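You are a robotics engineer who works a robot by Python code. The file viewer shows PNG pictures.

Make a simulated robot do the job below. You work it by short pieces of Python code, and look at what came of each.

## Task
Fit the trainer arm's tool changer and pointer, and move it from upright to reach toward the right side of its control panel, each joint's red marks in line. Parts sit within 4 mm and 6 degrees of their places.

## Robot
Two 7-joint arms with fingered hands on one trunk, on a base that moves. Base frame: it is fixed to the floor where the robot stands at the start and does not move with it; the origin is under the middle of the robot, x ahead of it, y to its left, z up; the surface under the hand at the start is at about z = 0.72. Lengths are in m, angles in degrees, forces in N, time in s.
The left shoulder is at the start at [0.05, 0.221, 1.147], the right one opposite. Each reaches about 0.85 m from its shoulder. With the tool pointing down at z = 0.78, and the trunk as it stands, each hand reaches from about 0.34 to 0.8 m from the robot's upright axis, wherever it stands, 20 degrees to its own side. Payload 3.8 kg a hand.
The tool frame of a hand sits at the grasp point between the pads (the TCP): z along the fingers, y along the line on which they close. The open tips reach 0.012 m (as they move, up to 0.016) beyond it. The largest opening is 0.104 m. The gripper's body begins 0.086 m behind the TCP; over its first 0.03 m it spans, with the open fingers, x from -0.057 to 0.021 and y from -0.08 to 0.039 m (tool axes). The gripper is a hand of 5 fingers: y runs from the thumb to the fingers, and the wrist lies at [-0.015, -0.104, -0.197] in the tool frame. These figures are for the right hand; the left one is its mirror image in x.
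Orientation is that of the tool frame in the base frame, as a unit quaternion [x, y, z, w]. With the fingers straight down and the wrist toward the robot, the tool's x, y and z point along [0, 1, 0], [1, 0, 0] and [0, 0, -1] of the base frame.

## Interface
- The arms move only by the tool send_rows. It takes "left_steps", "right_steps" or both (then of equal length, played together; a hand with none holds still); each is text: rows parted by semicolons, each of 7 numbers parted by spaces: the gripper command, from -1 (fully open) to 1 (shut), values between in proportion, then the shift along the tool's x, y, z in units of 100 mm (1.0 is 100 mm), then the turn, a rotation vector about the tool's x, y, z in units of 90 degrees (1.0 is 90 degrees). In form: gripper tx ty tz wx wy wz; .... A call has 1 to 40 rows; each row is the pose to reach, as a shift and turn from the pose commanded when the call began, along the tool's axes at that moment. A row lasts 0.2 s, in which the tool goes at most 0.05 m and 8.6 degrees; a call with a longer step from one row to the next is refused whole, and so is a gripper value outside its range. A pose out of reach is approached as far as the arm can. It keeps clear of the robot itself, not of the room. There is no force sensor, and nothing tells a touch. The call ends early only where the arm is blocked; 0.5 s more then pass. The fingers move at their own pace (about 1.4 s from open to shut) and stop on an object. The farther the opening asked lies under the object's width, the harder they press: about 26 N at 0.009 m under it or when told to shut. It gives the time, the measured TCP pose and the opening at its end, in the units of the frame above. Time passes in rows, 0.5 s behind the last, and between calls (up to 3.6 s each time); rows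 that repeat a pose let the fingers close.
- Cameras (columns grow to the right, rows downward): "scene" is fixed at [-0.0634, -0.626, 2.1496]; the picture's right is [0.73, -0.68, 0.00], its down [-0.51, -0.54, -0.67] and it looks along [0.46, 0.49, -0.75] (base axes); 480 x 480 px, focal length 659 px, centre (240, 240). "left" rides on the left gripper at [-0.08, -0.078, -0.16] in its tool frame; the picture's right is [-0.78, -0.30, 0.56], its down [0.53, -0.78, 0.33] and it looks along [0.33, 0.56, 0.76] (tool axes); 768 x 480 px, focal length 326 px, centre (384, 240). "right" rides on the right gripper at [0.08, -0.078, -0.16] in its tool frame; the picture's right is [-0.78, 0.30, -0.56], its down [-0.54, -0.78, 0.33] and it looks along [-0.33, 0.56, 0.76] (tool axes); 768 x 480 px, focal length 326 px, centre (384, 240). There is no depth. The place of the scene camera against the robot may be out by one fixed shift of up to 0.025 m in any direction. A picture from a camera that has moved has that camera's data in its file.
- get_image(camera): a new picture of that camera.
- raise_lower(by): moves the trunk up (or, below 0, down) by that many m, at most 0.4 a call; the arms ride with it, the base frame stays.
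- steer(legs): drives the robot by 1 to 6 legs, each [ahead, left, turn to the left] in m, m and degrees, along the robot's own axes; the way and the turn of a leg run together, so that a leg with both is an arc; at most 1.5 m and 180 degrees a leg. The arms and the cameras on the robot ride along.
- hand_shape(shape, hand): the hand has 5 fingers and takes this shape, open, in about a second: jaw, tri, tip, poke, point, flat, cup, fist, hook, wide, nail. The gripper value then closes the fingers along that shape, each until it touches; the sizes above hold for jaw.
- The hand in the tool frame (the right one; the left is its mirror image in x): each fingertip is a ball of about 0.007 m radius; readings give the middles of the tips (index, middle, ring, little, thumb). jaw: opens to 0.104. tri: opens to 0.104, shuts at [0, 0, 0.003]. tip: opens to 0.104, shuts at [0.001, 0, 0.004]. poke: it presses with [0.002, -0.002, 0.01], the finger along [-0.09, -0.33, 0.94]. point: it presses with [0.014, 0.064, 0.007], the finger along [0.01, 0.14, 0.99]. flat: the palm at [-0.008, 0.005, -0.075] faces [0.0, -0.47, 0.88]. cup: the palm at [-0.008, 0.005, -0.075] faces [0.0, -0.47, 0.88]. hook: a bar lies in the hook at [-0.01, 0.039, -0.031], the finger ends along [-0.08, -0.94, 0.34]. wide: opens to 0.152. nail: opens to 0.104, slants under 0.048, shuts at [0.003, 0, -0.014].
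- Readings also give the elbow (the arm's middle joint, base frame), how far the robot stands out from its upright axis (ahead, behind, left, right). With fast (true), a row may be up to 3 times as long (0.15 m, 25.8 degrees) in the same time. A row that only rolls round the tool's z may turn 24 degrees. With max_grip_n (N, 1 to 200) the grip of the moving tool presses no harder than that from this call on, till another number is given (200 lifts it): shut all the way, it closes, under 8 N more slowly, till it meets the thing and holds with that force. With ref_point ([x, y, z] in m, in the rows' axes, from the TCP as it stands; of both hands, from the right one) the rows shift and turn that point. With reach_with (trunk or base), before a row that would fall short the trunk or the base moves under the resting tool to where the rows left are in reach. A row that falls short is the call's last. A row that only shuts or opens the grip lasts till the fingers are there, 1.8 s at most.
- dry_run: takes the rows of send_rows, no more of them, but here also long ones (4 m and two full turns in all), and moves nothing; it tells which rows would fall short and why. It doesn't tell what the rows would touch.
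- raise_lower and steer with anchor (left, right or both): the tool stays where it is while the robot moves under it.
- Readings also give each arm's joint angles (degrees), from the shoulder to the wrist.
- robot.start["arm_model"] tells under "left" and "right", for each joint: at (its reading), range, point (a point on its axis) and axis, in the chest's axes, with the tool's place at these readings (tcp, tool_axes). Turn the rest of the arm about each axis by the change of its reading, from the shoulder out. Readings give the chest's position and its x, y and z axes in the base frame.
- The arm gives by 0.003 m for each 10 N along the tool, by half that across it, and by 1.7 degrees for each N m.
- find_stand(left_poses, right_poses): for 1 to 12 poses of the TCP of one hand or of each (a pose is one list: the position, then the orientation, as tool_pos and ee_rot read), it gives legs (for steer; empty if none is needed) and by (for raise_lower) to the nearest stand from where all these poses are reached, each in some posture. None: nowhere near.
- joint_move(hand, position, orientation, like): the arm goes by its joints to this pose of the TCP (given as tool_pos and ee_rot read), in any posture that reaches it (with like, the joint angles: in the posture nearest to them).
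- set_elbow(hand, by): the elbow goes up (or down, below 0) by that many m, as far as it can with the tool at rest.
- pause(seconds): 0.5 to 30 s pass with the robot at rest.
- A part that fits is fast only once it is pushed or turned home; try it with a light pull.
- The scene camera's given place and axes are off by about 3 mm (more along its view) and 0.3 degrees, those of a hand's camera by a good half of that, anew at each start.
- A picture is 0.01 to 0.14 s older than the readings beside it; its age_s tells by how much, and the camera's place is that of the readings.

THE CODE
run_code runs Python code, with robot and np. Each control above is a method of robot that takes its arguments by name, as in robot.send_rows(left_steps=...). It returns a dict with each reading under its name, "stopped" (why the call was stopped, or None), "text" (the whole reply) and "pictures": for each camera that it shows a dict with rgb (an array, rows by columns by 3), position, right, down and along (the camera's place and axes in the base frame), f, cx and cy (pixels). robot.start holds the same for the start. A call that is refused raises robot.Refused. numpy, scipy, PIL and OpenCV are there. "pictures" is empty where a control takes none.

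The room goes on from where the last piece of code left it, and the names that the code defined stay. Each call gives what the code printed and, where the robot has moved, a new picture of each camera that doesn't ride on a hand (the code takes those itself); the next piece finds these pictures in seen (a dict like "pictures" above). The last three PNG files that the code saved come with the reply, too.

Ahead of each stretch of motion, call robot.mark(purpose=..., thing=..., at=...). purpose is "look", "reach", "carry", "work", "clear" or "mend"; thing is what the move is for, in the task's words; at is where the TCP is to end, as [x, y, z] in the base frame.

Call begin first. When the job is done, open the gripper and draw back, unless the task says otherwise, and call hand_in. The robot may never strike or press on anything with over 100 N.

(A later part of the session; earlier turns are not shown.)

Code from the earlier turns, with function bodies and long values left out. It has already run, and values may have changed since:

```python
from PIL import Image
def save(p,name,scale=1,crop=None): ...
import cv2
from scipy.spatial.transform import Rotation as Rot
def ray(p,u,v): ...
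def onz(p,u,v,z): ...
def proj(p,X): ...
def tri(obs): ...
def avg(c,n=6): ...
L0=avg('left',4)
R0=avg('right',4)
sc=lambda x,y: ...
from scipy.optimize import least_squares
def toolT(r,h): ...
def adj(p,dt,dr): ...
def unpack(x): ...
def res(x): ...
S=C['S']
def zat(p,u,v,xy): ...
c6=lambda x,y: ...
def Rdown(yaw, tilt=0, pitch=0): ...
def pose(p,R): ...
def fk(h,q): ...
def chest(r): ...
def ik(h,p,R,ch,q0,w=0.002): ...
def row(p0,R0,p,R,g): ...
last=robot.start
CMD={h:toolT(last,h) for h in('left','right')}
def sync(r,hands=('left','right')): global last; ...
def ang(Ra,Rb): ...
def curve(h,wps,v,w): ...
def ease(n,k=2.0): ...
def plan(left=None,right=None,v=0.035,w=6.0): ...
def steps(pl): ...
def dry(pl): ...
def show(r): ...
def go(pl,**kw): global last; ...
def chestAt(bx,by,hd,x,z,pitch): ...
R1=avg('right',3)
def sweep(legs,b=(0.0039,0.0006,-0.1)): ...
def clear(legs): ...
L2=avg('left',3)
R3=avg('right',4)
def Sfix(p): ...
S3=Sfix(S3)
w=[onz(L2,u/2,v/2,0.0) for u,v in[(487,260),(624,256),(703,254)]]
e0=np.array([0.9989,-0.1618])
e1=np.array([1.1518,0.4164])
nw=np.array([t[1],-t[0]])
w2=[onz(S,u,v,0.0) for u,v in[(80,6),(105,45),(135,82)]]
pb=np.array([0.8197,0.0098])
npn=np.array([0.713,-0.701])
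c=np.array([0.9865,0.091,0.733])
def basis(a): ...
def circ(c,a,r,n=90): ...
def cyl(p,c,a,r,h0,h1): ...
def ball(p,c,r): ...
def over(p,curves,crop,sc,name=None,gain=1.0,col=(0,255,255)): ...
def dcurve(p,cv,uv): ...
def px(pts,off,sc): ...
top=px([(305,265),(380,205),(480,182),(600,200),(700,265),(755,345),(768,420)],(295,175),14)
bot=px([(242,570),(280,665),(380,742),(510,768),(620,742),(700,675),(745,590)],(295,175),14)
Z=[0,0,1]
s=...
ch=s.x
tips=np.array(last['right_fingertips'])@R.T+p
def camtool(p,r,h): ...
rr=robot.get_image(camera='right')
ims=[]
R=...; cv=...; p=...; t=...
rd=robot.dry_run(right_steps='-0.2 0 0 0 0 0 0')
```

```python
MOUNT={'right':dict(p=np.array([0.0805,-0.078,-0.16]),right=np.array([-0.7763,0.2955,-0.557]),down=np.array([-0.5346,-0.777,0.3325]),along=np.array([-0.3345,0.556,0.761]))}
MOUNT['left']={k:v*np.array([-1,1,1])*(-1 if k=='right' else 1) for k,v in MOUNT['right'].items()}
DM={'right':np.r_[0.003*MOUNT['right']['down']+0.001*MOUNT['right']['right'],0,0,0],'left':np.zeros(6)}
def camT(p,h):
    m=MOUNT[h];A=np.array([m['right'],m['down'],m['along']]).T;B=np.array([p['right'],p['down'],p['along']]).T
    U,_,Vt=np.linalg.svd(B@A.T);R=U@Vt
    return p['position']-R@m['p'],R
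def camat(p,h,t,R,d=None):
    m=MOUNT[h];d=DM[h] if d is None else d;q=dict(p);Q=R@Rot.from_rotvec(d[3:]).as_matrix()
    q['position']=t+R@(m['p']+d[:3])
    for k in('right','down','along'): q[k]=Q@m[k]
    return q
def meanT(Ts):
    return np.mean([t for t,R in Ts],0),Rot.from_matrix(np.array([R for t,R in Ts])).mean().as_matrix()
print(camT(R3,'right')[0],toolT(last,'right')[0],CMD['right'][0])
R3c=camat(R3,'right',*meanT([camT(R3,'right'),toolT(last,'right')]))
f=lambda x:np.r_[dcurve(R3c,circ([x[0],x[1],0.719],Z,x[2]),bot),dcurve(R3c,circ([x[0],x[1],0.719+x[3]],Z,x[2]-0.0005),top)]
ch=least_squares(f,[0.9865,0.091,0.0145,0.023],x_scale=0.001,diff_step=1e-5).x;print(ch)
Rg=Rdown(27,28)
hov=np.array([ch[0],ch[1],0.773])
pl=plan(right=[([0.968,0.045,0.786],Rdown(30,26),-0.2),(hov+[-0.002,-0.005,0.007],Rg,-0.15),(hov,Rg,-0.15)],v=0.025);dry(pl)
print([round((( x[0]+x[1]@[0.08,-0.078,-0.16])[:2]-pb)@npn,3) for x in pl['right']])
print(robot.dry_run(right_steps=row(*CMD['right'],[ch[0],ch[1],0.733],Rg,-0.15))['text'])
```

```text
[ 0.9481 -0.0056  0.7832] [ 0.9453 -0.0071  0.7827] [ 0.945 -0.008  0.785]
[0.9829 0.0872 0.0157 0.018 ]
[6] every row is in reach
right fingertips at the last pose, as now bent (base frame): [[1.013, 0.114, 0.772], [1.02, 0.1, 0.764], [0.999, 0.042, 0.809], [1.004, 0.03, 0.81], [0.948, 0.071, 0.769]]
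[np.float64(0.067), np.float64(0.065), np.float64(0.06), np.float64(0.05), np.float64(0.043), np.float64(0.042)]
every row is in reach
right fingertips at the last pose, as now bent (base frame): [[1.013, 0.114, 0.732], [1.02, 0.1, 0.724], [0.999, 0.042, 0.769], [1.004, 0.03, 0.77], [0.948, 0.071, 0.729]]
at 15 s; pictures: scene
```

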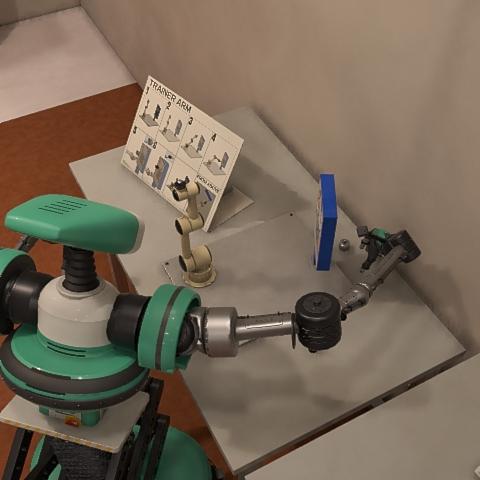

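```python
cc=R3c['position'];print(proj(S3,cc),(cc[:2]-pb)@npn)
edge=[np.array([[0.8197,0.0098,0.824],[0.8197,0.0098,1.019],[0.923,0.115,1.019],[0.923,0.115,0.824],[0.8197,0.0098,0.824]])]
over(S3,[cc,cc-0.02*R3c['along']]+edge+[tips[0],tips[1],tips[4]],(300,200,430,310),9,'a.png',1.4)
for yaw,tilt in[(35,22),(38,22),(38,20),(42,20),(35,24)]:
    R=Rdown(yaw,tilt);c=np.array([ch[0],ch[1],0.7345])-np.r_[(R@[0,0,0.0035])[:2],0]
    cam=c+R@[0.08,-0.078,-0.16]
    pts=np.array([[-0.058,0.035,-0.06],[-0.05,0.041,-0.03],[-0.02,0.056,-0.02],[-0.055,0.0,-0.11]])@R.T+c
    print(yaw,tilt,'cam-panel %.3f'%((cam[:2]-pb)@npn),'past edge %.3f'%np.max((pts[:,:2]-e0)@nw),robot.dry_run(right_steps=row(*CMD['right'],c,R,-0.15))['text'])
```

```text
[363.7209 233.326 ] 0.0682640432363283
35 22 cam-panel 0.035 past edge 0.003 every row is in reach
right fingertips at the last pose, as now bent (base frame): [[1.01, 0.117, 0.733], [1.019, 0.103, 0.726], [1.004, 0.047, 0.775], [1.01, 0.036, 0.777], [0.952, 0.065, 0.73]]
38 22 cam-panel 0.039 past edge 0.004 every row is in reach
right fingertips at the last pose, as now bent (base frame): [[1.008, 0.118, 0.733], [1.019, 0.105, 0.726], [1.006, 0.048, 0.775], [1.013, 0.037, 0.777], [0.953, 0.064, 0.73]]
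38 20 cam-panel 0.033 past edge 0.003 every row is in reach
right fingertips at the last pose, as now bent (base frame): [[1.008, 0.118, 0.732], [1.019, 0.105, 0.726], [1.005, 0.049, 0.776], [1.012, 0.039, 0.779], [0.953, 0.064, 0.73]]
42 20 cam-panel 0.038 past edge 0.004 every row is in reach
right fingertips at the last pose, as now bent (base frame): [[1.006, 0.12, 0.732], [1.017, 0.107, 0.726], [1.008, 0.051, 0.776], [1.015, 0.041, 0.779], [0.955, 0.062, 0.73]]
35 24 cam-panel 0.041 past edge 0.004 every row is in reach
right fingertips at the last pose, as now bent (base frame): [[1.01, 0.117, 0.733], [1.019, 0.103, 0.726], [1.005, 0.046, 0.773], [1.011, 0.034, 0.775], [0.952, 0.065, 0.731]]
at 15 s; pictures: scene, a.png
```

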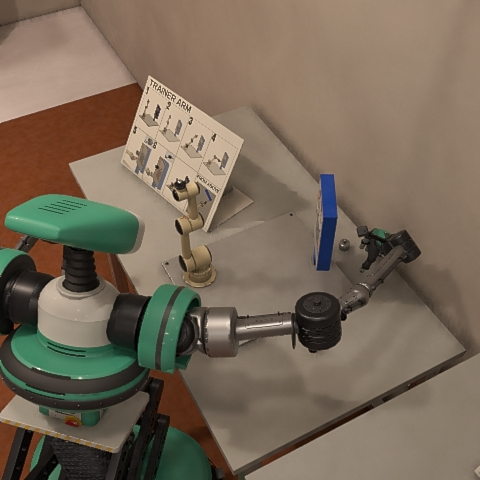

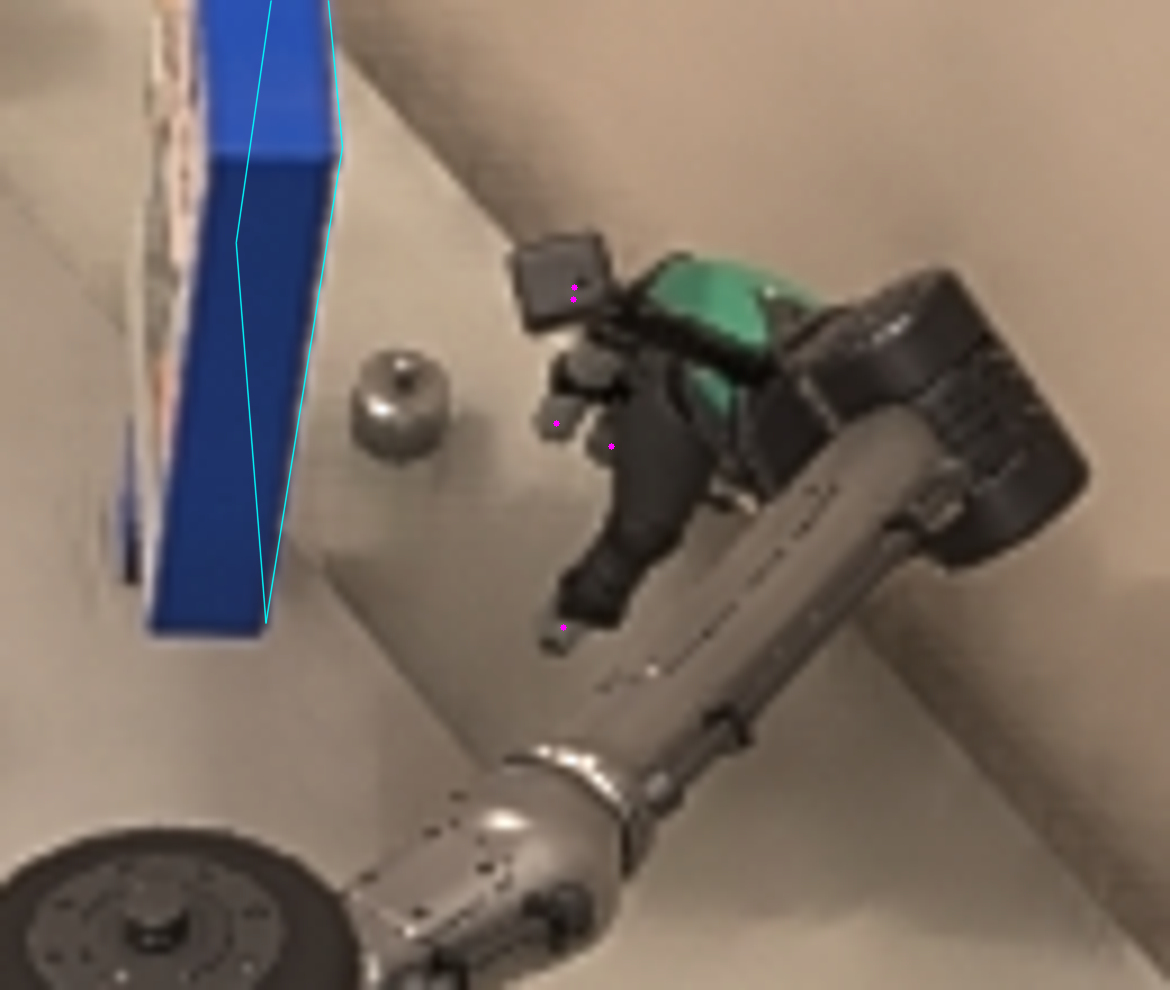

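```python
Rg=Rdown(38,20)
gp=np.array([ch[0],ch[1],0.7345])-np.r_[(Rg@[0,0,0.0035])[:2],0]
hov=gp+[0,0,0.04]
robot.mark(purpose='reach',thing='tool changer',at=list(gp))
pl=plan(right=[([0.968,0.042,0.786],Rdown(37,21),-0.2),(hov+[-0.002,-0.006,0.006],Rg,-0.2),(hov,Rg,-0.2)],v=0.025)
r=go(pl)
VIEWS=[]
def shot(h,n=4,tag=''):
    p=avg(h,n);T=meanT([camT(p,h),toolT(last,h)]);q=camat(p,h,*T);q.update(h=h,T=T,cmd=CMD[h],tag=tag,read=last);VIEWS.append(q);return q
R4=shot('right')
cv=cyl(R4,[ch[0],ch[1],0.719],Z,ch[2],0,ch[3])
t,R=R4['T'];tips=np.array(last['right_fingertips'])@R.T+t;print(t)
for i in(0,1,4): cv+=ball(R4,tips[i],0.007)
over(R4,cv,(290,210,450,400),6,'a.png',1.4)
```

```text
left [0.3888 0.5716 0.7118] err mm [-1.1 -1.7 -1.9] deg [ 0.   0.1 -0.1] gap 0.1035 q [23.1, 36.2, -4.0, 144.1, 33.4, -110.5, 33.2] elbow [0.0708, 0.5784, 0.7339]
right [0.9851 0.0868 0.7724] err mm [ 1.5  0.5 -2.1] deg [-0.1  0.   0.1] gap 0.0621 q [-48.9, 121.2, 46.1, 44.2, 155.0, -56.9, -35.7] elbow [0.6289, -0.0734, 1.005]
stopped None base [0.1465, 0.1634, 31.7] chest [0.2146, 0.208, 0.9818] [0.7886, 0.4895, -0.3723] t 16.6
[0.9857 0.0876 0.7722]
at 17 s; pictures: scene, a.png
```

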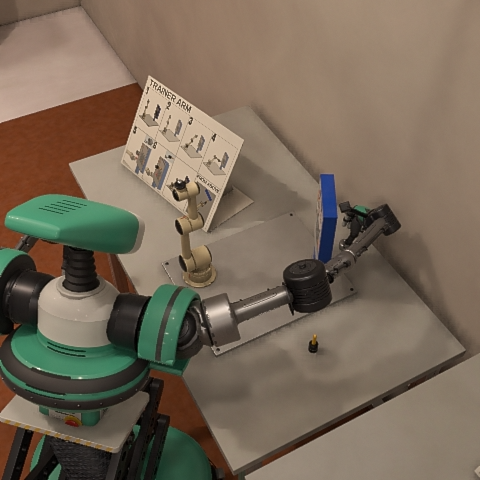

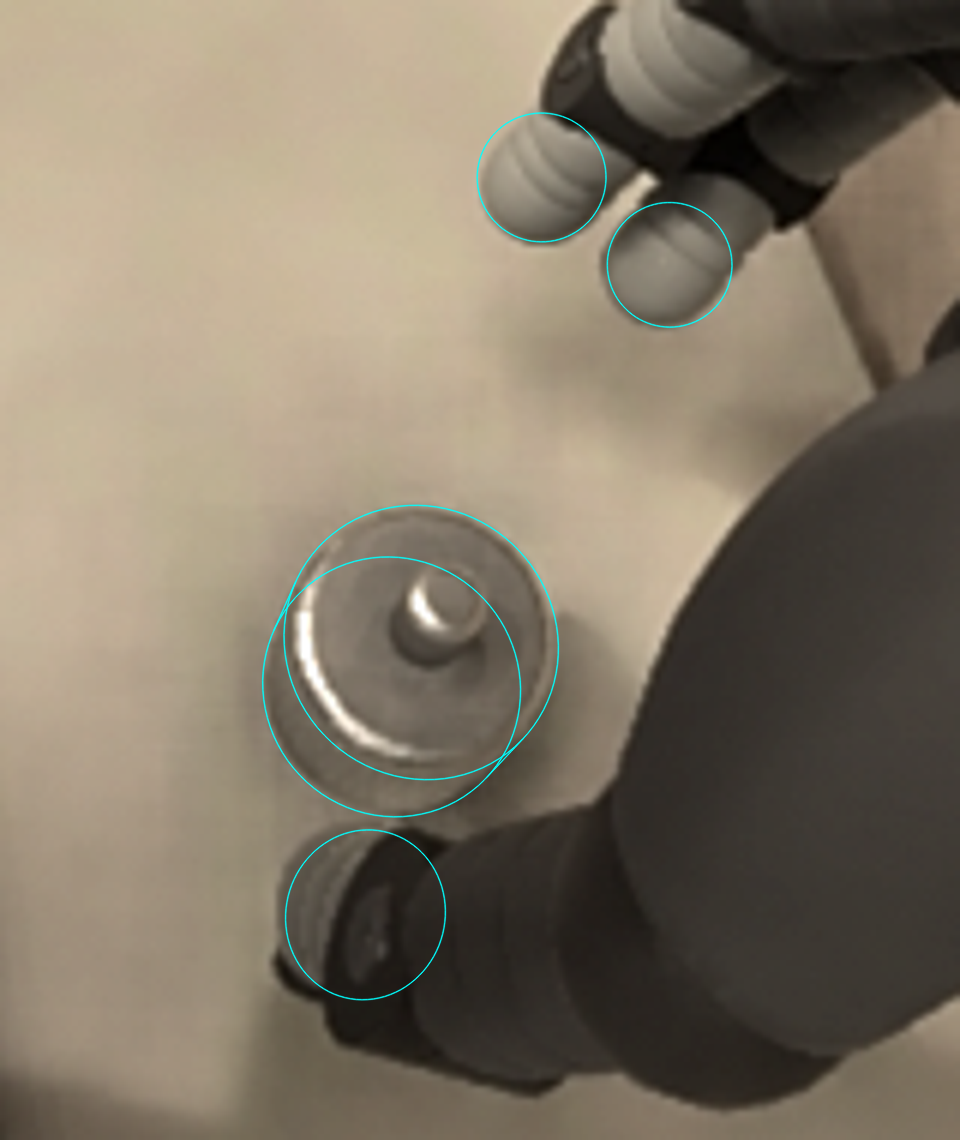

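```python
off=R4['T'][0]-CMD['right'][0];print(off)
tg=gp+[0,0,0.001]-off
robot.mark(purpose='reach',thing='tool changer',at=list(gp))
pl=plan(right=[(tg,Rg,0.05)],v=0.012)
pl['right']+= [(tg,Rg,1.0)]
r=go(pl);print(r['right_fingertips'])
R5=shot('right')
cv=cyl(R5,[ch[0],ch[1],0.719],Z,ch[2],0,ch[3])
t,R=R5['T'];tips=np.array(last['right_fingertips'])@R.T+t;print(t,tips)
for i in(0,1,4): cv+=ball(R5,tips[i],0.007)
a=over(R5,cv,(315,245,425,365),6,None,1.6);b=over(R5,[],(315,245,425,365),6,None,1.6)
Image.fromarray(np.hstack([a,b])).save('a.png')
```

```text
[ 0.0021  0.0013 -0.0023]
left [0.3887 0.5715 0.7118] err mm [-1.2 -1.8 -1.9] deg [ 0.   0.1 -0.1] gap 0.1035 q [23.1, 36.2, -4.0, 144.1, 33.4, -110.5, 33.2] elbow [0.0708, 0.5784, 0.7339]
right [0.9829 0.0851 0.7367] err mm [ 1.4  0.2 -1.1] deg [-0.1  0.   0.1] gap 0.0223 q [-54.0, 120.9, 47.7, 44.2, 157.2, -54.0, -38.8] elbow [0.6311, -0.0761, 0.9894]
stopped None base [0.1465, 0.1634, 31.7] chest [0.2145, 0.208, 0.9818] [0.7887, 0.4894, -0.3721] t 19.3
[[0.0093, 0.016, 0.0046], [-0.0089, 0.0168, 0.0033], [-0.0254, -0.0067, -0.0582], [-0.0355, -0.0076, -0.0636], [0.001, -0.0209, 0.0027]]
[0.983  0.0862 0.7363] [[0.9892 0.1042 0.7351]
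 [1.0007 0.0909 0.7302]
 [1.0047 0.0477 0.7824]
 [1.011  0.0382 0.784 ]
 [0.9654 0.0748 0.7342]]
at 19 s; pictures: scene, a.png
```

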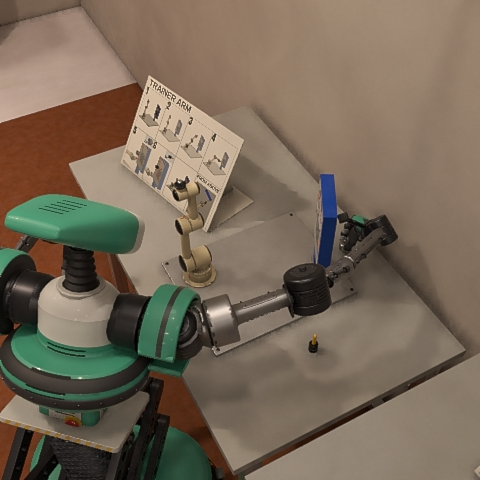

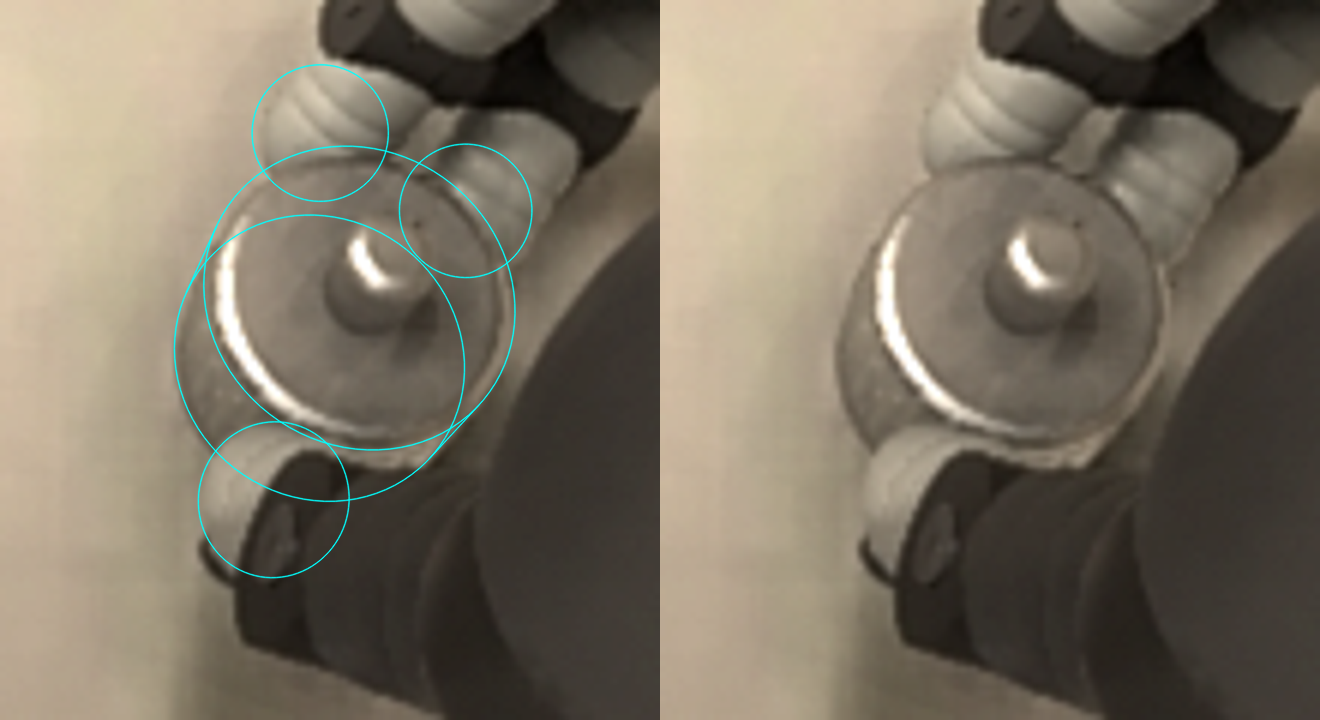

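```python
robot.mark(purpose='carry',thing='tool changer',at=[0.78,-0.13,0.87])
p0=CMD['right'][0]
pl=plan(right=[(p0+[-0.001,-0.003,0.03],Rg),([0.945,0.0,0.795],Rdown(38,20)),([0.875,-0.085,0.83],Rdown(38,20)),([0.78,-0.13,0.87],Rdown(38,20))],v=0.03)
dry(pl)
def dpanel(x):
    a=np.array([0.806,0.020]);b=np.array([0.910,0.125]);t=np.clip((x[:2]-a)@(b-a)/((b-a)@(b-a)),0,1);return np.linalg.norm(x[:2]-a-t*(b-a))-0.019
print([round(dpanel(x[0]+x[1]@[0.08,-0.078,-0.16]),3) for x in pl['right']])
r=go(pl);print(r['right_fingertips'])
R6=shot('right')
save(R6,'r.png',2)
a=over(R5,[],(315,245,425,365),6,None,1.6);b=over(R6,[],(315,245,425,365),6,None,1.6)
Image.fromarray(np.hstack([a,b])).save('a.png')
```

```text
[13] every row is in reach
right fingertips at the last pose, as now bent (base frame): [[0.787, -0.112, 0.869], [0.799, -0.125, 0.863], [0.802, -0.168, 0.915], [0.809, -0.178, 0.917], [0.764, -0.141, 0.866]]
[np.float64(0.03), np.float64(0.031), np.float64(0.04), np.float64(0.054), np.float64(0.065), np.float64(0.075), np.float64(0.091), np.float64(0.109), np.float64(0.127), np.float64(0.147), np.float64(0.167), np.float64(0.183), np.float64(0.189)]
left [0.3887 0.5715 0.7118] err mm [-1.2 -1.8 -1.9] deg [ 0.   0.1 -0.1] gap 0.1035 q [22.7, 36.2, -4.1, 143.9, 33.1, -110.0, 33.1] elbow [0.0646, 0.5779, 0.7316]
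right [ 0.7795 -0.1301  0.8696] err mm [-0.5 -0.1 -0.4] deg [-0.  -0.2 -0.2] gap 0.0184 q [-15.8, 65.2, 75.7, 86.3, 101.0, -98.2, -19.4] elbow [0.4647, -0.2236, 0.8885]
stopped None base [0.1465, 0.1634, 31.7] chest [0.214, 0.2074, 0.9836] [0.7896, 0.4901, -0.3691] t 22.4
[[0.0099, 0.0164, 0.0035], [-0.0085, 0.016, 0.0035], [-0.0244, -0.0039, -0.0664], [-0.0369, -0.0052, -0.0709], [0.0004, -0.0192, 0.0031]]
at 22 s; pictures: scene, r.png, a.png
```

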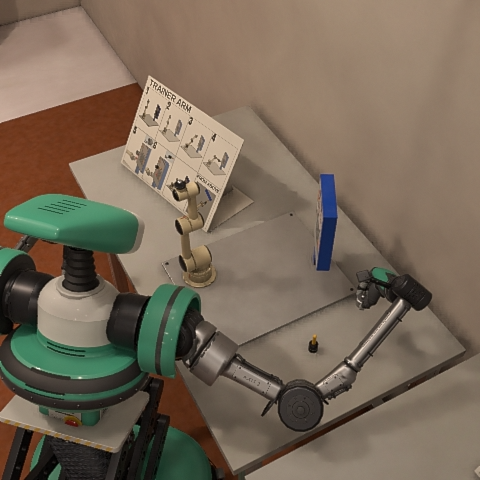

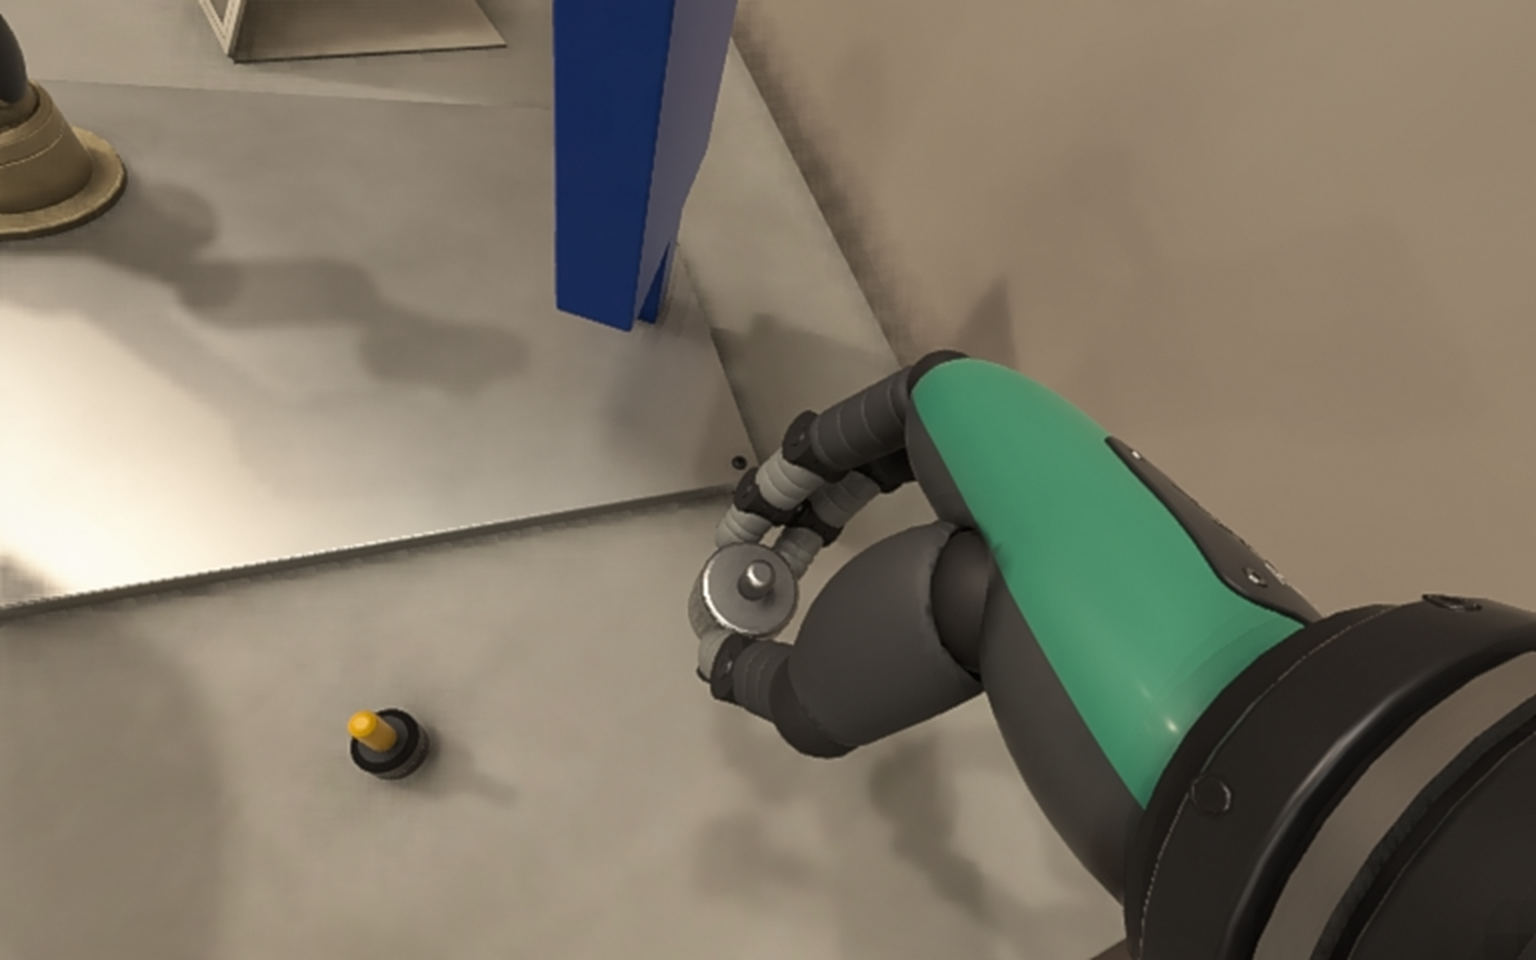

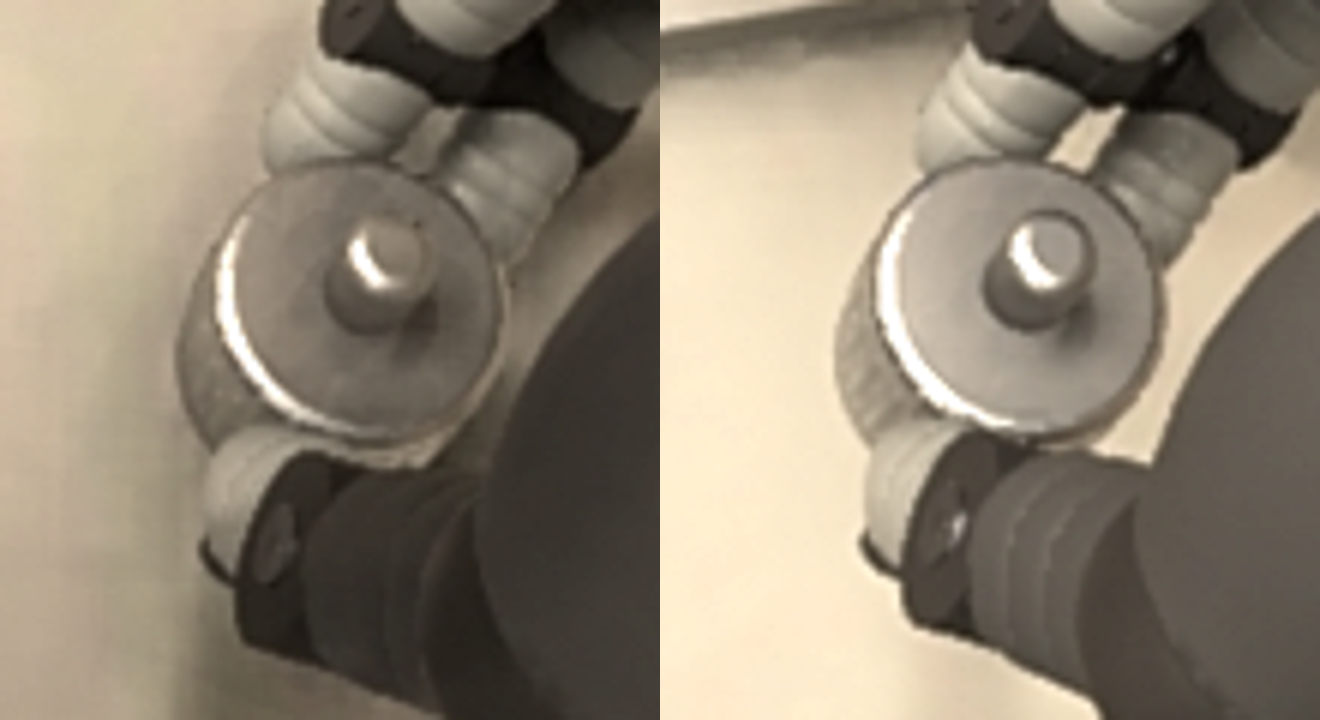

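```python
robot.mark(purpose='carry',thing='tool changer',at=[0.78,-0.13,1.17])
r=robot.raise_lower(by=0.30);print(r['text']);sync(r)
R7=shot('right');L7=shot('left');save(R7,'r.png',2);save(L7,'l.png',2)
```

```text
clock: 26.6
left_tool_pos: [0.3909, 0.5716, 1.0111]
left_ee_rot: [0.483, 0.869, -0.096, -0.054]
left_finger_gap: 0.1035
left_shape: jaw
left_fingertips: [[-0.0067, 0.0579, 0.0029], [0.0112, 0.0596, 0.0048], [0.0283, 0.0603, 0.0001], [0.0431, 0.0573, -0.019], [-0.0003, -0.0594, 0.0021]]
left_joint angles: [16.5, 34.3, -15.3, 121.6, 30.3, -100.1, 29.2]
left_elbow: [0.0398, 0.5454, 1.075]
right_tool_pos: [0.7804, -0.1296, 1.1673]
right_ee_rot: [0.431, 0.885, 0.075, -0.157]
right_finger_gap: 0.0177
right_shape: tri
right_fingertips: [[0.0102, 0.0145, 0.004], [-0.0084, 0.0169, 0.0036], [-0.0244, -0.0039, -0.0664], [-0.0369, -0.0052, -0.0709], [0.0004, -0.0192, 0.0031]]
right_joint angles: [11.6, 64.3, 34.7, 73.3, 83.7, -98.4, -21.5]
right_elbow: [0.4553, -0.2193, 1.1966]
trunk travel left (down, up): [-0.376, 0.081]
robot x, y, heading: [0.1466, 0.1634, 31.7]
stands out: [0.503, 0.33, 0.455, 0.736]
chest position: [0.1265, 0.153, 1.3062]
chest axes: [[0.8495, 0.5273, -0.0186], [-0.5273, 0.8496, 0.0001], [0.0159, 0.0097, 0.9998]]
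at 27 s; pictures: scene, r.png, l.png
```

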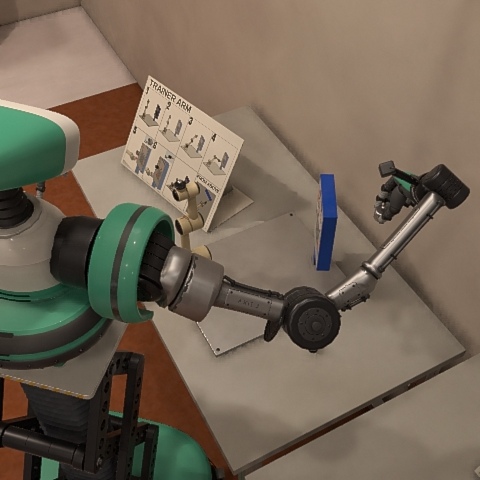

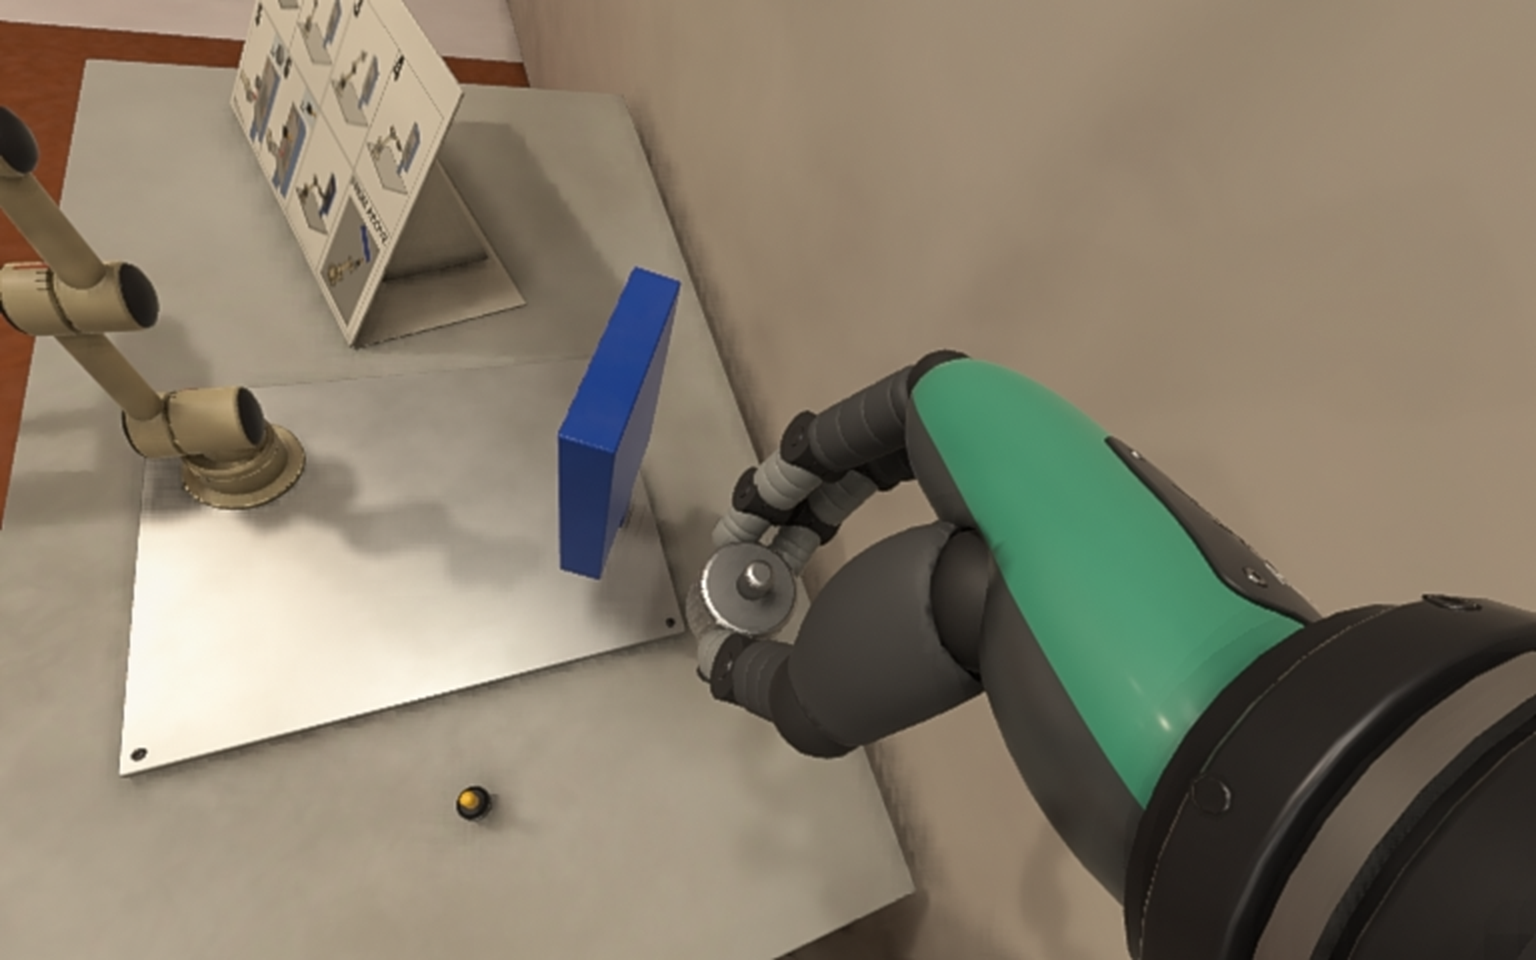

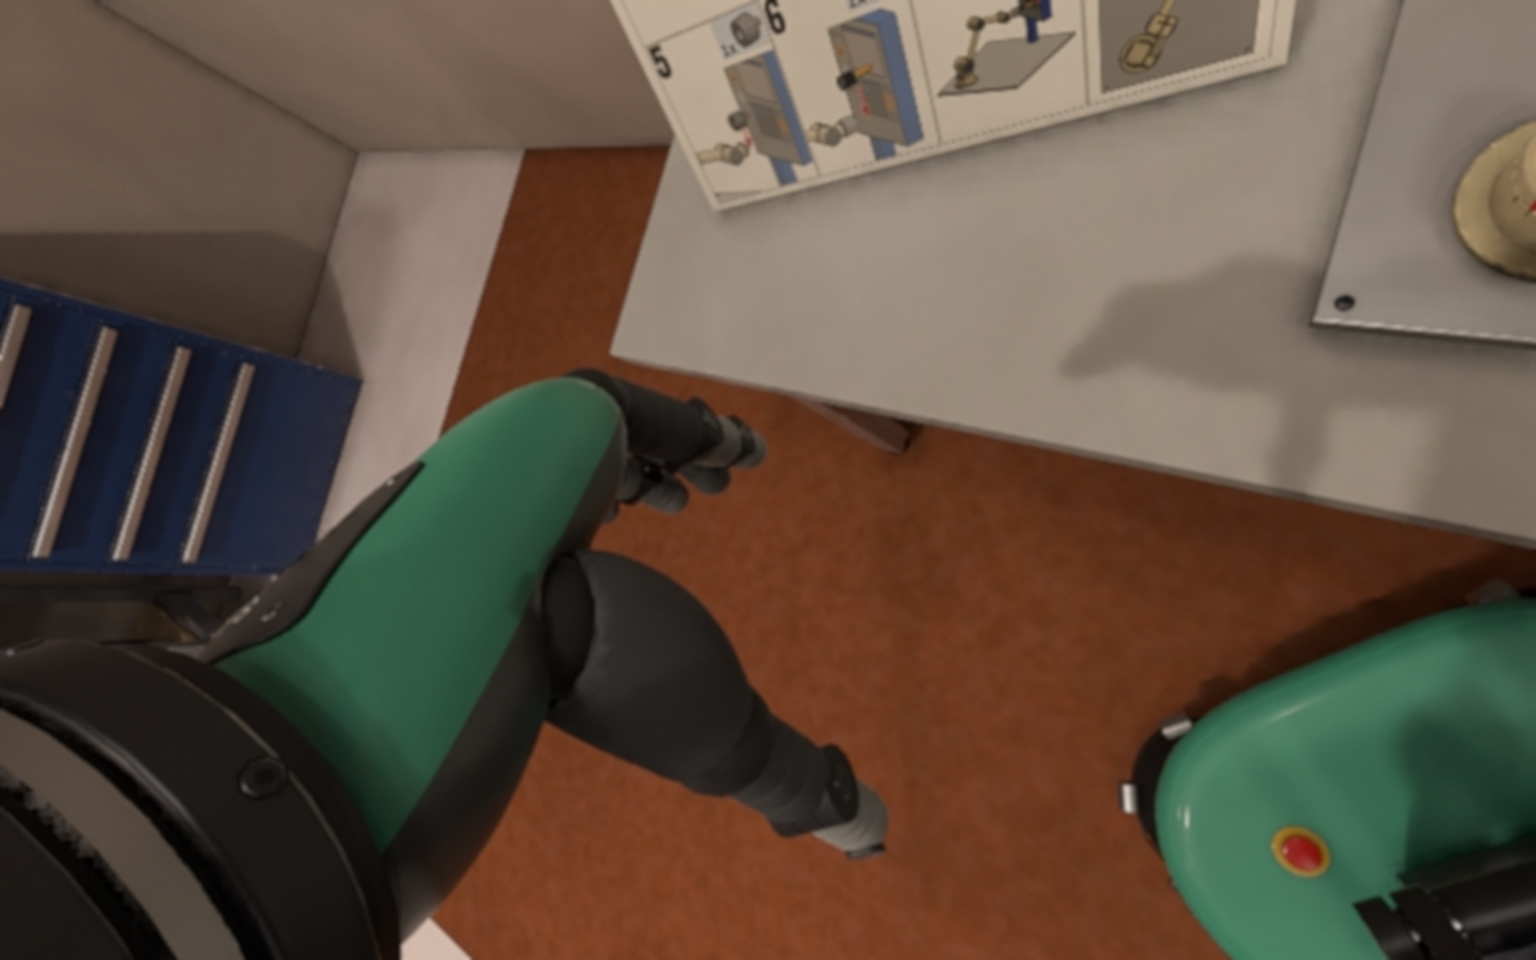

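```python
maskL=np.zeros((480,768),np.uint8)
cv2.fillPoly(maskL,[np.array([(0,320),(50,322),(100,330),(130,298),(210,230),(245,200),(290,183),(350,198),(383,218),(378,235),(342,256),(305,262),(298,278),(345,305),(378,348),(425,375),(443,400),(442,428),(390,418),(350,395),(275,360),(250,405),(200,470),(200,480),(0,480)])],1)
free=np.pad(1-maskL,1);dtL=cv2.distanceTransform(free,cv2.DIST_L2,5)[1:-1,1:-1]
def margin(cam,X):
    X=np.atleast_2d(X);zz=(X-cam['position'])@cam['along']
    if zz.min()<0.03: return -100
    uv=proj(cam,X);m=[]
    for u,v in uv: m.append(dtL[int(v),int(u)] if 0<=u<768 and 0<=v<480 else -1)
    return min(m)
HL=np.array([[-0.007,0.066,0.005],[0.028,0.068,0],[0.05,0.065,-0.02],[0,-0.066,0.005],[0.058,0.04,-0.07],[-0.02,0.05,-0.06],[-0.08,-0.078,-0.16],[0.015,-0.104,-0.197]])
tg=np.array([[0.577,0.289,1.16],[0.577,0.289,1.09],[0.60,0.28,1.05],[0.59,0.285,0.94],[0.59,0.285,0.80],[0.58,0.28,0.74]])
res_=[]
rng=np.random.default_rng(0)
for i in range(30000):
    az=rng.uniform(115,150);d=rng.uniform(0.19,0.28);cz=rng.uniform(1.06,1.13)
    R=Rdown(rng.uniform(-75,0),rng.uniform(-70,40),rng.uniform(-70,20))
    c=np.array([0.577+d*np.cos(np.radians(az)),0.289+d*np.sin(np.radians(az)),cz]);t=c-R@MOUNT['left']['p']
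    cam=camat(L7,'left',t,R);m=margin(cam,tg)
    if m<22: continue
    H=HL@R.T+t;cl=np.min(np.hypot(H[:,0]-0.59,H[:,1]-0.285))
    if cl<0.10: continue
    res_.append((m,cl,az,d,cz,t,R))
print(len(res_))
out=[]
for x in sorted(res_,key=lambda x:x[3]-x[0]*0.001)[:60]:
    q,e,a,J=ik('left',x[5],x[6],chest(last),last['left_joint angles'])
    if e<0.5 and a<0.5: out.append((x,q,J))
for x,q,J in out[:25]: print(np.round(x[:5],2),x[5].round(3),'y',x[6][:,1].round(2),'z',x[6][:,2].round(2),'turn',round(ang(x[6],CMD['left'][1])),q.round(),J[3].round(2))
```

```text
22
[ 66.35   0.1  149.95   0.27   1.13] [0.511 0.434 1.03 ] y [ 0.51 -0.86  0.01] z [ 0.44  0.25 -0.86] turn 99 [ 26.  31. -34. 118.  51. -70. -53.] [0.08 0.55 1.08]
[ 37.     0.11 137.16   0.25   1.12] [0.563 0.453 1.02 ] y [ 0.36 -0.92 -0.15] z [ 0.44  0.31 -0.84] turn 109 [ 36.  22. -37. 102.  52. -76. -68.] [0.14 0.54 1.09]
[ 35.     0.1  143.18   0.25   1.12] [0.563 0.42  1.051] y [ 0.62 -0.42  0.66] z [ 0.58 -0.33 -0.75] turn 83 [ 12.   8. -10. 104.  71. -60. -57.] [0.1  0.44 1.03]
[ 35.     0.11 140.07   0.25   1.11] [0.553 0.456 1.015] y [ 0.42 -0.9  -0.14] z [ 0.45  0.34 -0.83] turn 107 [ 34.  25. -38. 106.  50. -72. -64.] [0.13 0.54 1.09]
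[ 48.     0.12 140.33   0.27   1.12] [0.544 0.467 1.039] y [ 0.43 -0.9  -0.06] z [ 0.53  0.31 -0.79] turn 107 [ 30.  29. -34. 111.  53. -68. -65.] [0.1  0.55 1.09]
[ 40.     0.1  116.37   0.26   1.11] [0.63  0.443 1.062] y [ 0.08 -0.95  0.3 ] z [ 0.64 -0.18 -0.75] turn 121 [  39.    3.  -13.   76.   71.  -83. -103.] [0.21 0.48 1.09]
[ 52.     0.11 126.64   0.28   1.1 ] [0.585 0.437 1.05 ] y [ 0.43 -0.56  0.7 ] z [ 0.49 -0.51 -0.71] turn 98 [ 27.  -1.  -0.  80.  79. -83. -76.] [0.18 0.44 1.06]
[ 22.     0.1  119.29   0.25   1.11] [0.632 0.438 1.052] y [ 0.15 -0.96  0.23] z [ 0.65 -0.08 -0.76] turn 119 [ 37.   6. -19.  81.  68. -77. -98.] [0.2  0.48 1.08]
[ 34.     0.11 146.67   0.26   1.13] [0.535 0.453 1.043] y [ 0.56 -0.83  0.02] z [ 0.48  0.3  -0.82] turn 97 [ 29.  31. -35. 116.  48. -66. -52.] [0.09 0.55 1.09]
[ 46.     0.11 145.44   0.27   1.1 ] [0.541 0.454 1.057] y [ 0.52 -0.81  0.27] z [ 0.66  0.18 -0.73] turn 98 [ 20.  33. -29. 117.  57. -49. -60.] [0.05 0.54 1.08]
[ 47.     0.1  118.53   0.28   1.11] [0.608 0.44  1.056] y [ 0.23 -0.79  0.56] z [ 0.48 -0.41 -0.78] turn 110 [ 38.  -0.  -5.  70.  76. -89. -90.] [0.21 0.46 1.09]
[ 42.     0.11 138.68   0.27   1.12] [0.555 0.45  1.057] y [ 0.46 -0.82  0.34] z [ 0.59 -0.01 -0.81] turn 99 [ 22.  19. -19. 107.  66. -67. -70.] [0.1  0.5  1.05]
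[ 29.     0.11 147.27   0.26   1.11] [0.541 0.432 1.049] y [ 0.63 -0.42  0.65] z [ 0.62 -0.23 -0.75] turn 81 [  7.  14. -12. 111.  69. -54. -56.] [0.06 0.45 1.03]
[ 26.     0.11 142.33   0.26   1.12] [0.538 0.413 1.025] y [ 0.77 -0.18  0.62] z [ 0.44 -0.55 -0.71] turn 75 [  8.   4.  -5. 102.  73. -66. -43.] [0.09 0.41 1.02]
[ 39.     0.1  145.13   0.27   1.08] [0.54  0.432 1.031] y [ 0.52 -0.64  0.57] z [ 0.63 -0.16 -0.76] turn 91 [  9.  13. -12. 108.  71. -60. -71.] [0.07 0.45 1.03]
[ 23.     0.11 148.31   0.26   1.13] [0.519 0.404 1.025] y [0.83 0.01 0.56] z [ 0.47 -0.56 -0.68] turn 68 [  1.   7.  -8. 110.  69. -57. -29.] [0.05 0.4  1.02]
[ 25.     0.12 141.82   0.26   1.1 ] [0.555 0.439 1.044] y [ 0.61 -0.33  0.72] z [ 0.62 -0.36 -0.69] turn 83 [  9.   4.  -4. 102.  74. -62. -62.] [0.09 0.41 1.02]
[ 35.     0.13 147.5    0.28   1.13] [0.504 0.461 1.016] y [ 0.48 -0.86 -0.2 ] z [ 0.36  0.4  -0.84] turn 102 [ 31.  31. -39. 116.  47. -77. -55.] [0.1  0.56 1.09]
[ 35.     0.1  115.81   0.28   1.11] [0.606 0.435 1.041] y [ 0.36 -0.68  0.64] z [ 0.32 -0.55 -0.77] turn 104 [ 42.  -3.  -1.  58.  75. -93. -83.] [0.23 0.46 1.1 ]
[ 29.     0.11 142.01   0.27   1.1 ] [0.537 0.42  1.026] y [ 0.69 -0.26  0.67] z [ 0.49 -0.52 -0.7 ] turn 80 [  8.   2.  -3. 101.  75. -68. -53.] [0.09 0.41 1.02]
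[ 27.     0.11 123.99   0.28   1.08] [0.589 0.456 1.002] y [ 0.18 -0.97  0.18] z [ 0.55 -0.05 -0.83] turn 117 [ 32.  11. -19.  84.  68. -79. -97.] [0.17 0.49 1.07]
[ 25.     0.1  132.6    0.28   1.13] [0.537 0.413 1.028] y [ 0.77 -0.25  0.58] z [ 0.26 -0.71 -0.65] turn 81 [ 17.  -0.   0.  88.  77. -82. -44.] [0.14 0.42 1.03]
at 27 s; pictures: none, as the robot has not moved
```

```python
tg=np.array([[0.577,0.289,1.17],[0.577,0.289,1.09],[0.61,0.28,1.05],[0.59,0.285,0.94]])
res_=[]
for i in range(40000):
    az=rng.uniform(120,140);d=rng.uniform(0.18,0.23);cz=rng.uniform(1.10,1.12)
    R=Rdown(rng.uniform(-60,30),rng.uniform(-80,40),rng.uniform(-80,20))
    c=np.array([0.577+d*np.cos(np.radians(az)),0.289+d*np.sin(np.radians(az)),cz]);t=c-R@MOUNT['left']['p']
    cam=camat(L7,'left',t,R);m=margin(cam,tg)
    if m<25: continue
    H=HL@R.T+t;cl=np.min(np.hypot(H[:,0]-0.59,H[:,1]-0.285))
    if cl<0.09: continue
    res_.append((m,cl,az,d,cz,t,R,cam))
print(len(res_))
out=[]
for x in sorted(res_,key=lambda x:x[3]*500+ang(x[6],CMD['left'][1])*0.5)[:20]:
    q,e,a,J=ik('left',x[5],x[6],chest(last),last['left_joint angles'])
    if e<0.5 and a<0.5: out.append((x,q,J))
for x,q,J in out[:25]: print(np.round(x[:5],2),x[5].round(3),'y',x[6][:,1].round(2),'z',x[6][:,2].round(2),'turn',round(ang(x[6],CMD['left'][1])),q.round(),proj(x[7],tg[1]).round(),margin(x[7],[[0.59,0.285,0.8]]))
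```

```text
275
[ 25.     0.1  120.42   0.19   1.12] [0.642 0.391 1.027] y [0.83 0.11 0.54] z [ 0.42 -0.76 -0.5 ] turn 76 [ 23. -10.  -1.  74.  73. -62. -38.] [665. 230.] -1
[ 28.     0.12 134.     0.18   1.12] [0.641 0.394 1.079] y [ 0.55 -0.2   0.81] z [ 0.66 -0.49 -0.57] turn 87 [ 19.  -8.  -5.  87.  75. -58. -64.] [607. 187.] -1
[ 33.     0.09 138.05   0.19   1.12] [0.606 0.385 1.034] y [0.78 0.17 0.61] z [ 0.55 -0.66 -0.52] turn 75 [ 10.  -6.  -6.  92.  72. -53. -36.] [587. 210.] -1
[ 32.     0.1  132.97   0.18   1.12] [0.635 0.373 1.069] y [ 0.59 -0.21  0.78] z [ 0.55 -0.6  -0.58] turn 87 [ 21. -10.  -4.  83.  76. -64. -61.] [560. 205.] -1
[ 35.     0.1  138.29   0.2    1.12] [0.607 0.397 1.035] y [0.75 0.23 0.62] z [ 0.6  -0.63 -0.49] turn 74 [  8.  -7.  -6.  93.  72. -49. -36.] [617. 217.] -1
[ 27.     0.1  139.25   0.2    1.1 ] [0.606 0.401 1.024] y [0.73 0.34 0.59] z [ 0.65 -0.62 -0.44] turn 75 [ 33.  36. -59.  93.  33.   7.  54.] [644. 217.] -1
[ 32.     0.1  135.7    0.18   1.1 ] [0.637 0.381 1.071] y [ 0.5  -0.23  0.83] z [ 0.66 -0.52 -0.54] turn 91 [ 19. -11.  -3.  85.  77. -61. -71.] [564. 177.] -1
[ 25.     0.11 139.83   0.2    1.12] [0.6   0.416 1.036] y [0.73 0.28 0.62] z [ 0.65 -0.55 -0.52] turn 72 [  6.  -2.  -9.  98.  70. -42. -30.] [654. 213.] -1
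[ 40.     0.09 133.46   0.2    1.11] [0.614 0.386 1.031] y [0.77 0.17 0.61] z [ 0.52 -0.71 -0.47] turn 78 [ 13. -10.  -2.  86.  75. -58. -40.] [600. 215.] -1
[ 30.     0.11 138.46   0.2    1.11] [0.614 0.4   1.051] y [0.67 0.09 0.74] z [ 0.64 -0.58 -0.51] turn 79 [ 11.  -9.  -3.  92.  75. -53. -50.] [604. 204.] -1
[ 35.     0.1  135.25   0.2    1.11] [0.602 0.399 1.023] y [0.8  0.27 0.54] z [ 0.55 -0.68 -0.48] turn 73 [  9.  -7.  -4.  92.  72. -52. -31.] [629. 215.] -1
[ 26.     0.09 130.76   0.18   1.1 ] [0.643 0.376 1.069] y [ 0.47 -0.36  0.81] z [ 0.61 -0.54 -0.58] turn 94 [ 24. -11.  -3.  80.  77. -67. -74.] [548. 163.] -1
[ 40.     0.1  131.83   0.2    1.12] [0.612 0.397 1.032] y [0.8  0.21 0.56] z [ 0.52 -0.71 -0.47] turn 75 [ 13.  -8.  -3.  88.  73. -56. -34.] [623. 229.] -1
[ 30.     0.1  130.7    0.21   1.12] [0.593 0.388 1.007] y [0.89 0.24 0.39] z [ 0.42 -0.78 -0.47] turn 71 [ 11.  -5.  -5.  89.  70. -58. -21.] [615. 206.] -1
[ 27.     0.09 131.83   0.18   1.11] [0.643 0.374 1.088] y [ 0.42 -0.32  0.85] z [ 0.65 -0.55 -0.53] turn 97 [ 23. -12.  -2.  81.  79. -67. -76.] [565. 196.] -1
[ 31.     0.09 120.91   0.21   1.11] [0.598 0.374 0.997] y [0.95 0.1  0.29] z [ 0.22 -0.87 -0.44] turn 74 [ 19.  -7.  -3.  77.  71. -69. -21.] [605. 201.] 21.0
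[ 38.     0.1  133.63   0.21   1.12] [0.571 0.373 0.996] y [0.92 0.32 0.24] z [ 0.39 -0.82 -0.42] turn 70 [  6.  -4.  -7.  94.  67. -57.  -8.] [599. 205.] 25.378296
[ 39.     0.09 137.15   0.2    1.11] [0.604 0.388 1.033] y [0.75 0.22 0.62] z [ 0.57 -0.69 -0.44] turn 78 [  9. -11.  -2.  90.  75. -55. -40.] [594. 221.] -1
[ 25.     0.1  134.62   0.21   1.12] [0.579 0.368 1.013] y [0.89 0.12 0.43] z [ 0.35 -0.79 -0.5 ] turn 73 [ 11.  -5.  -6.  90.  71. -63. -25.] [545. 187.] 4.0
[ 26.     0.12 138.41   0.21   1.12] [0.601 0.417 1.044] y [0.73 0.16 0.67] z [ 0.63 -0.55 -0.55] turn 74 [  9.  -3.  -6.  96.  71. -48. -38.] [635. 200.] -1
at 27 s; pictures: none, as the robot has not moved
```

```python
def Ryz(y,z):
    z=np.array(z,float);z/=np.linalg.norm(z);y=np.array(y,float);y-=z*(y@z);y/=np.linalg.norm(y);return np.array([np.cross(y,z),y,z]).T
RLa=Ryz([0.8,0.27,0.54],[0.55,-0.68,-0.48]);tLa=np.array([0.600,0.402,1.025])
cam=camat(L7,'left',tLa,RLa);print(cam['position'],proj(cam,tg),margin(cam,tg))
Ri=Rdown(45,20)
pl=plan(left=[(tLa,RLa)],right=[([0.665,0.13,1.165],Rdown(43,20)),([0.604,0.260,1.135],Ri)],v=0.035,w=6.5)
dry(pl)
print([round(float(np.min(np.hypot(*((HL@x[1].T+x[0])[:,:2]-[0.59,0.285]).T))),3) for x in pl['left']])
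robot.mark(purpose='carry',thing='tool changer',at=[0.604,0.260,1.135])
r=go(pl)
R8=shot('right');L8=shot('left');save(R8,'r.png',2);save(L8,'l.png',2)
```

```text
[0.4303 0.4354 1.1158] [[689.1869  42.3127]
 [628.1471 218.7587]
 [577.9625 266.866 ]
 [544.907  425.1772]] 43.0
[14, 14] every row is in reach
left fingertips at the last pose, as now bent (base frame): [[0.645, 0.412, 1.06], [0.65, 0.423, 1.049], [0.653, 0.438, 1.039], [0.644, 0.46, 1.036], [0.552, 0.386, 0.994]]
right fingertips at the last pose, as now bent (base frame): [[0.608, 0.279, 1.137], [0.622, 0.268, 1.13], [0.635, 0.225, 1.19], [0.643, 0.215, 1.191], [0.59, 0.247, 1.134]]
[0.274, 0.271, 0.269, 0.266, 0.256, 0.237, 0.218, 0.201, 0.185, 0.17, 0.148, 0.125, 0.109, 0.104]
left [0.5986 0.4033 1.0258] err mm [-1.4  1.3  0.8] deg [-0.  -0.1  0.1] gap 0.1035 q [12.4, 12.0, -20.4, 93.2, 85.4, -35.7, -24.4] elbow [0.0884, 0.4483, 1.029]
right [0.6065 0.261  1.1369] err mm [2.5 1.  1.9] deg [-0.1 -0.1 -0.1] gap 0.0178 q [28.0, 44.9, -12.9, 124.2, 61.1, -85.9, 34.2] elbow [0.4869, -0.1201, 1.1269]
stopped None base [0.1465, 0.1634, 31.7] chest [0.1264, 0.1531, 1.3057] [0.8495, 0.5273, -0.0187] t 30.1
at 30 s; pictures: scene, r.png, l.png
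```

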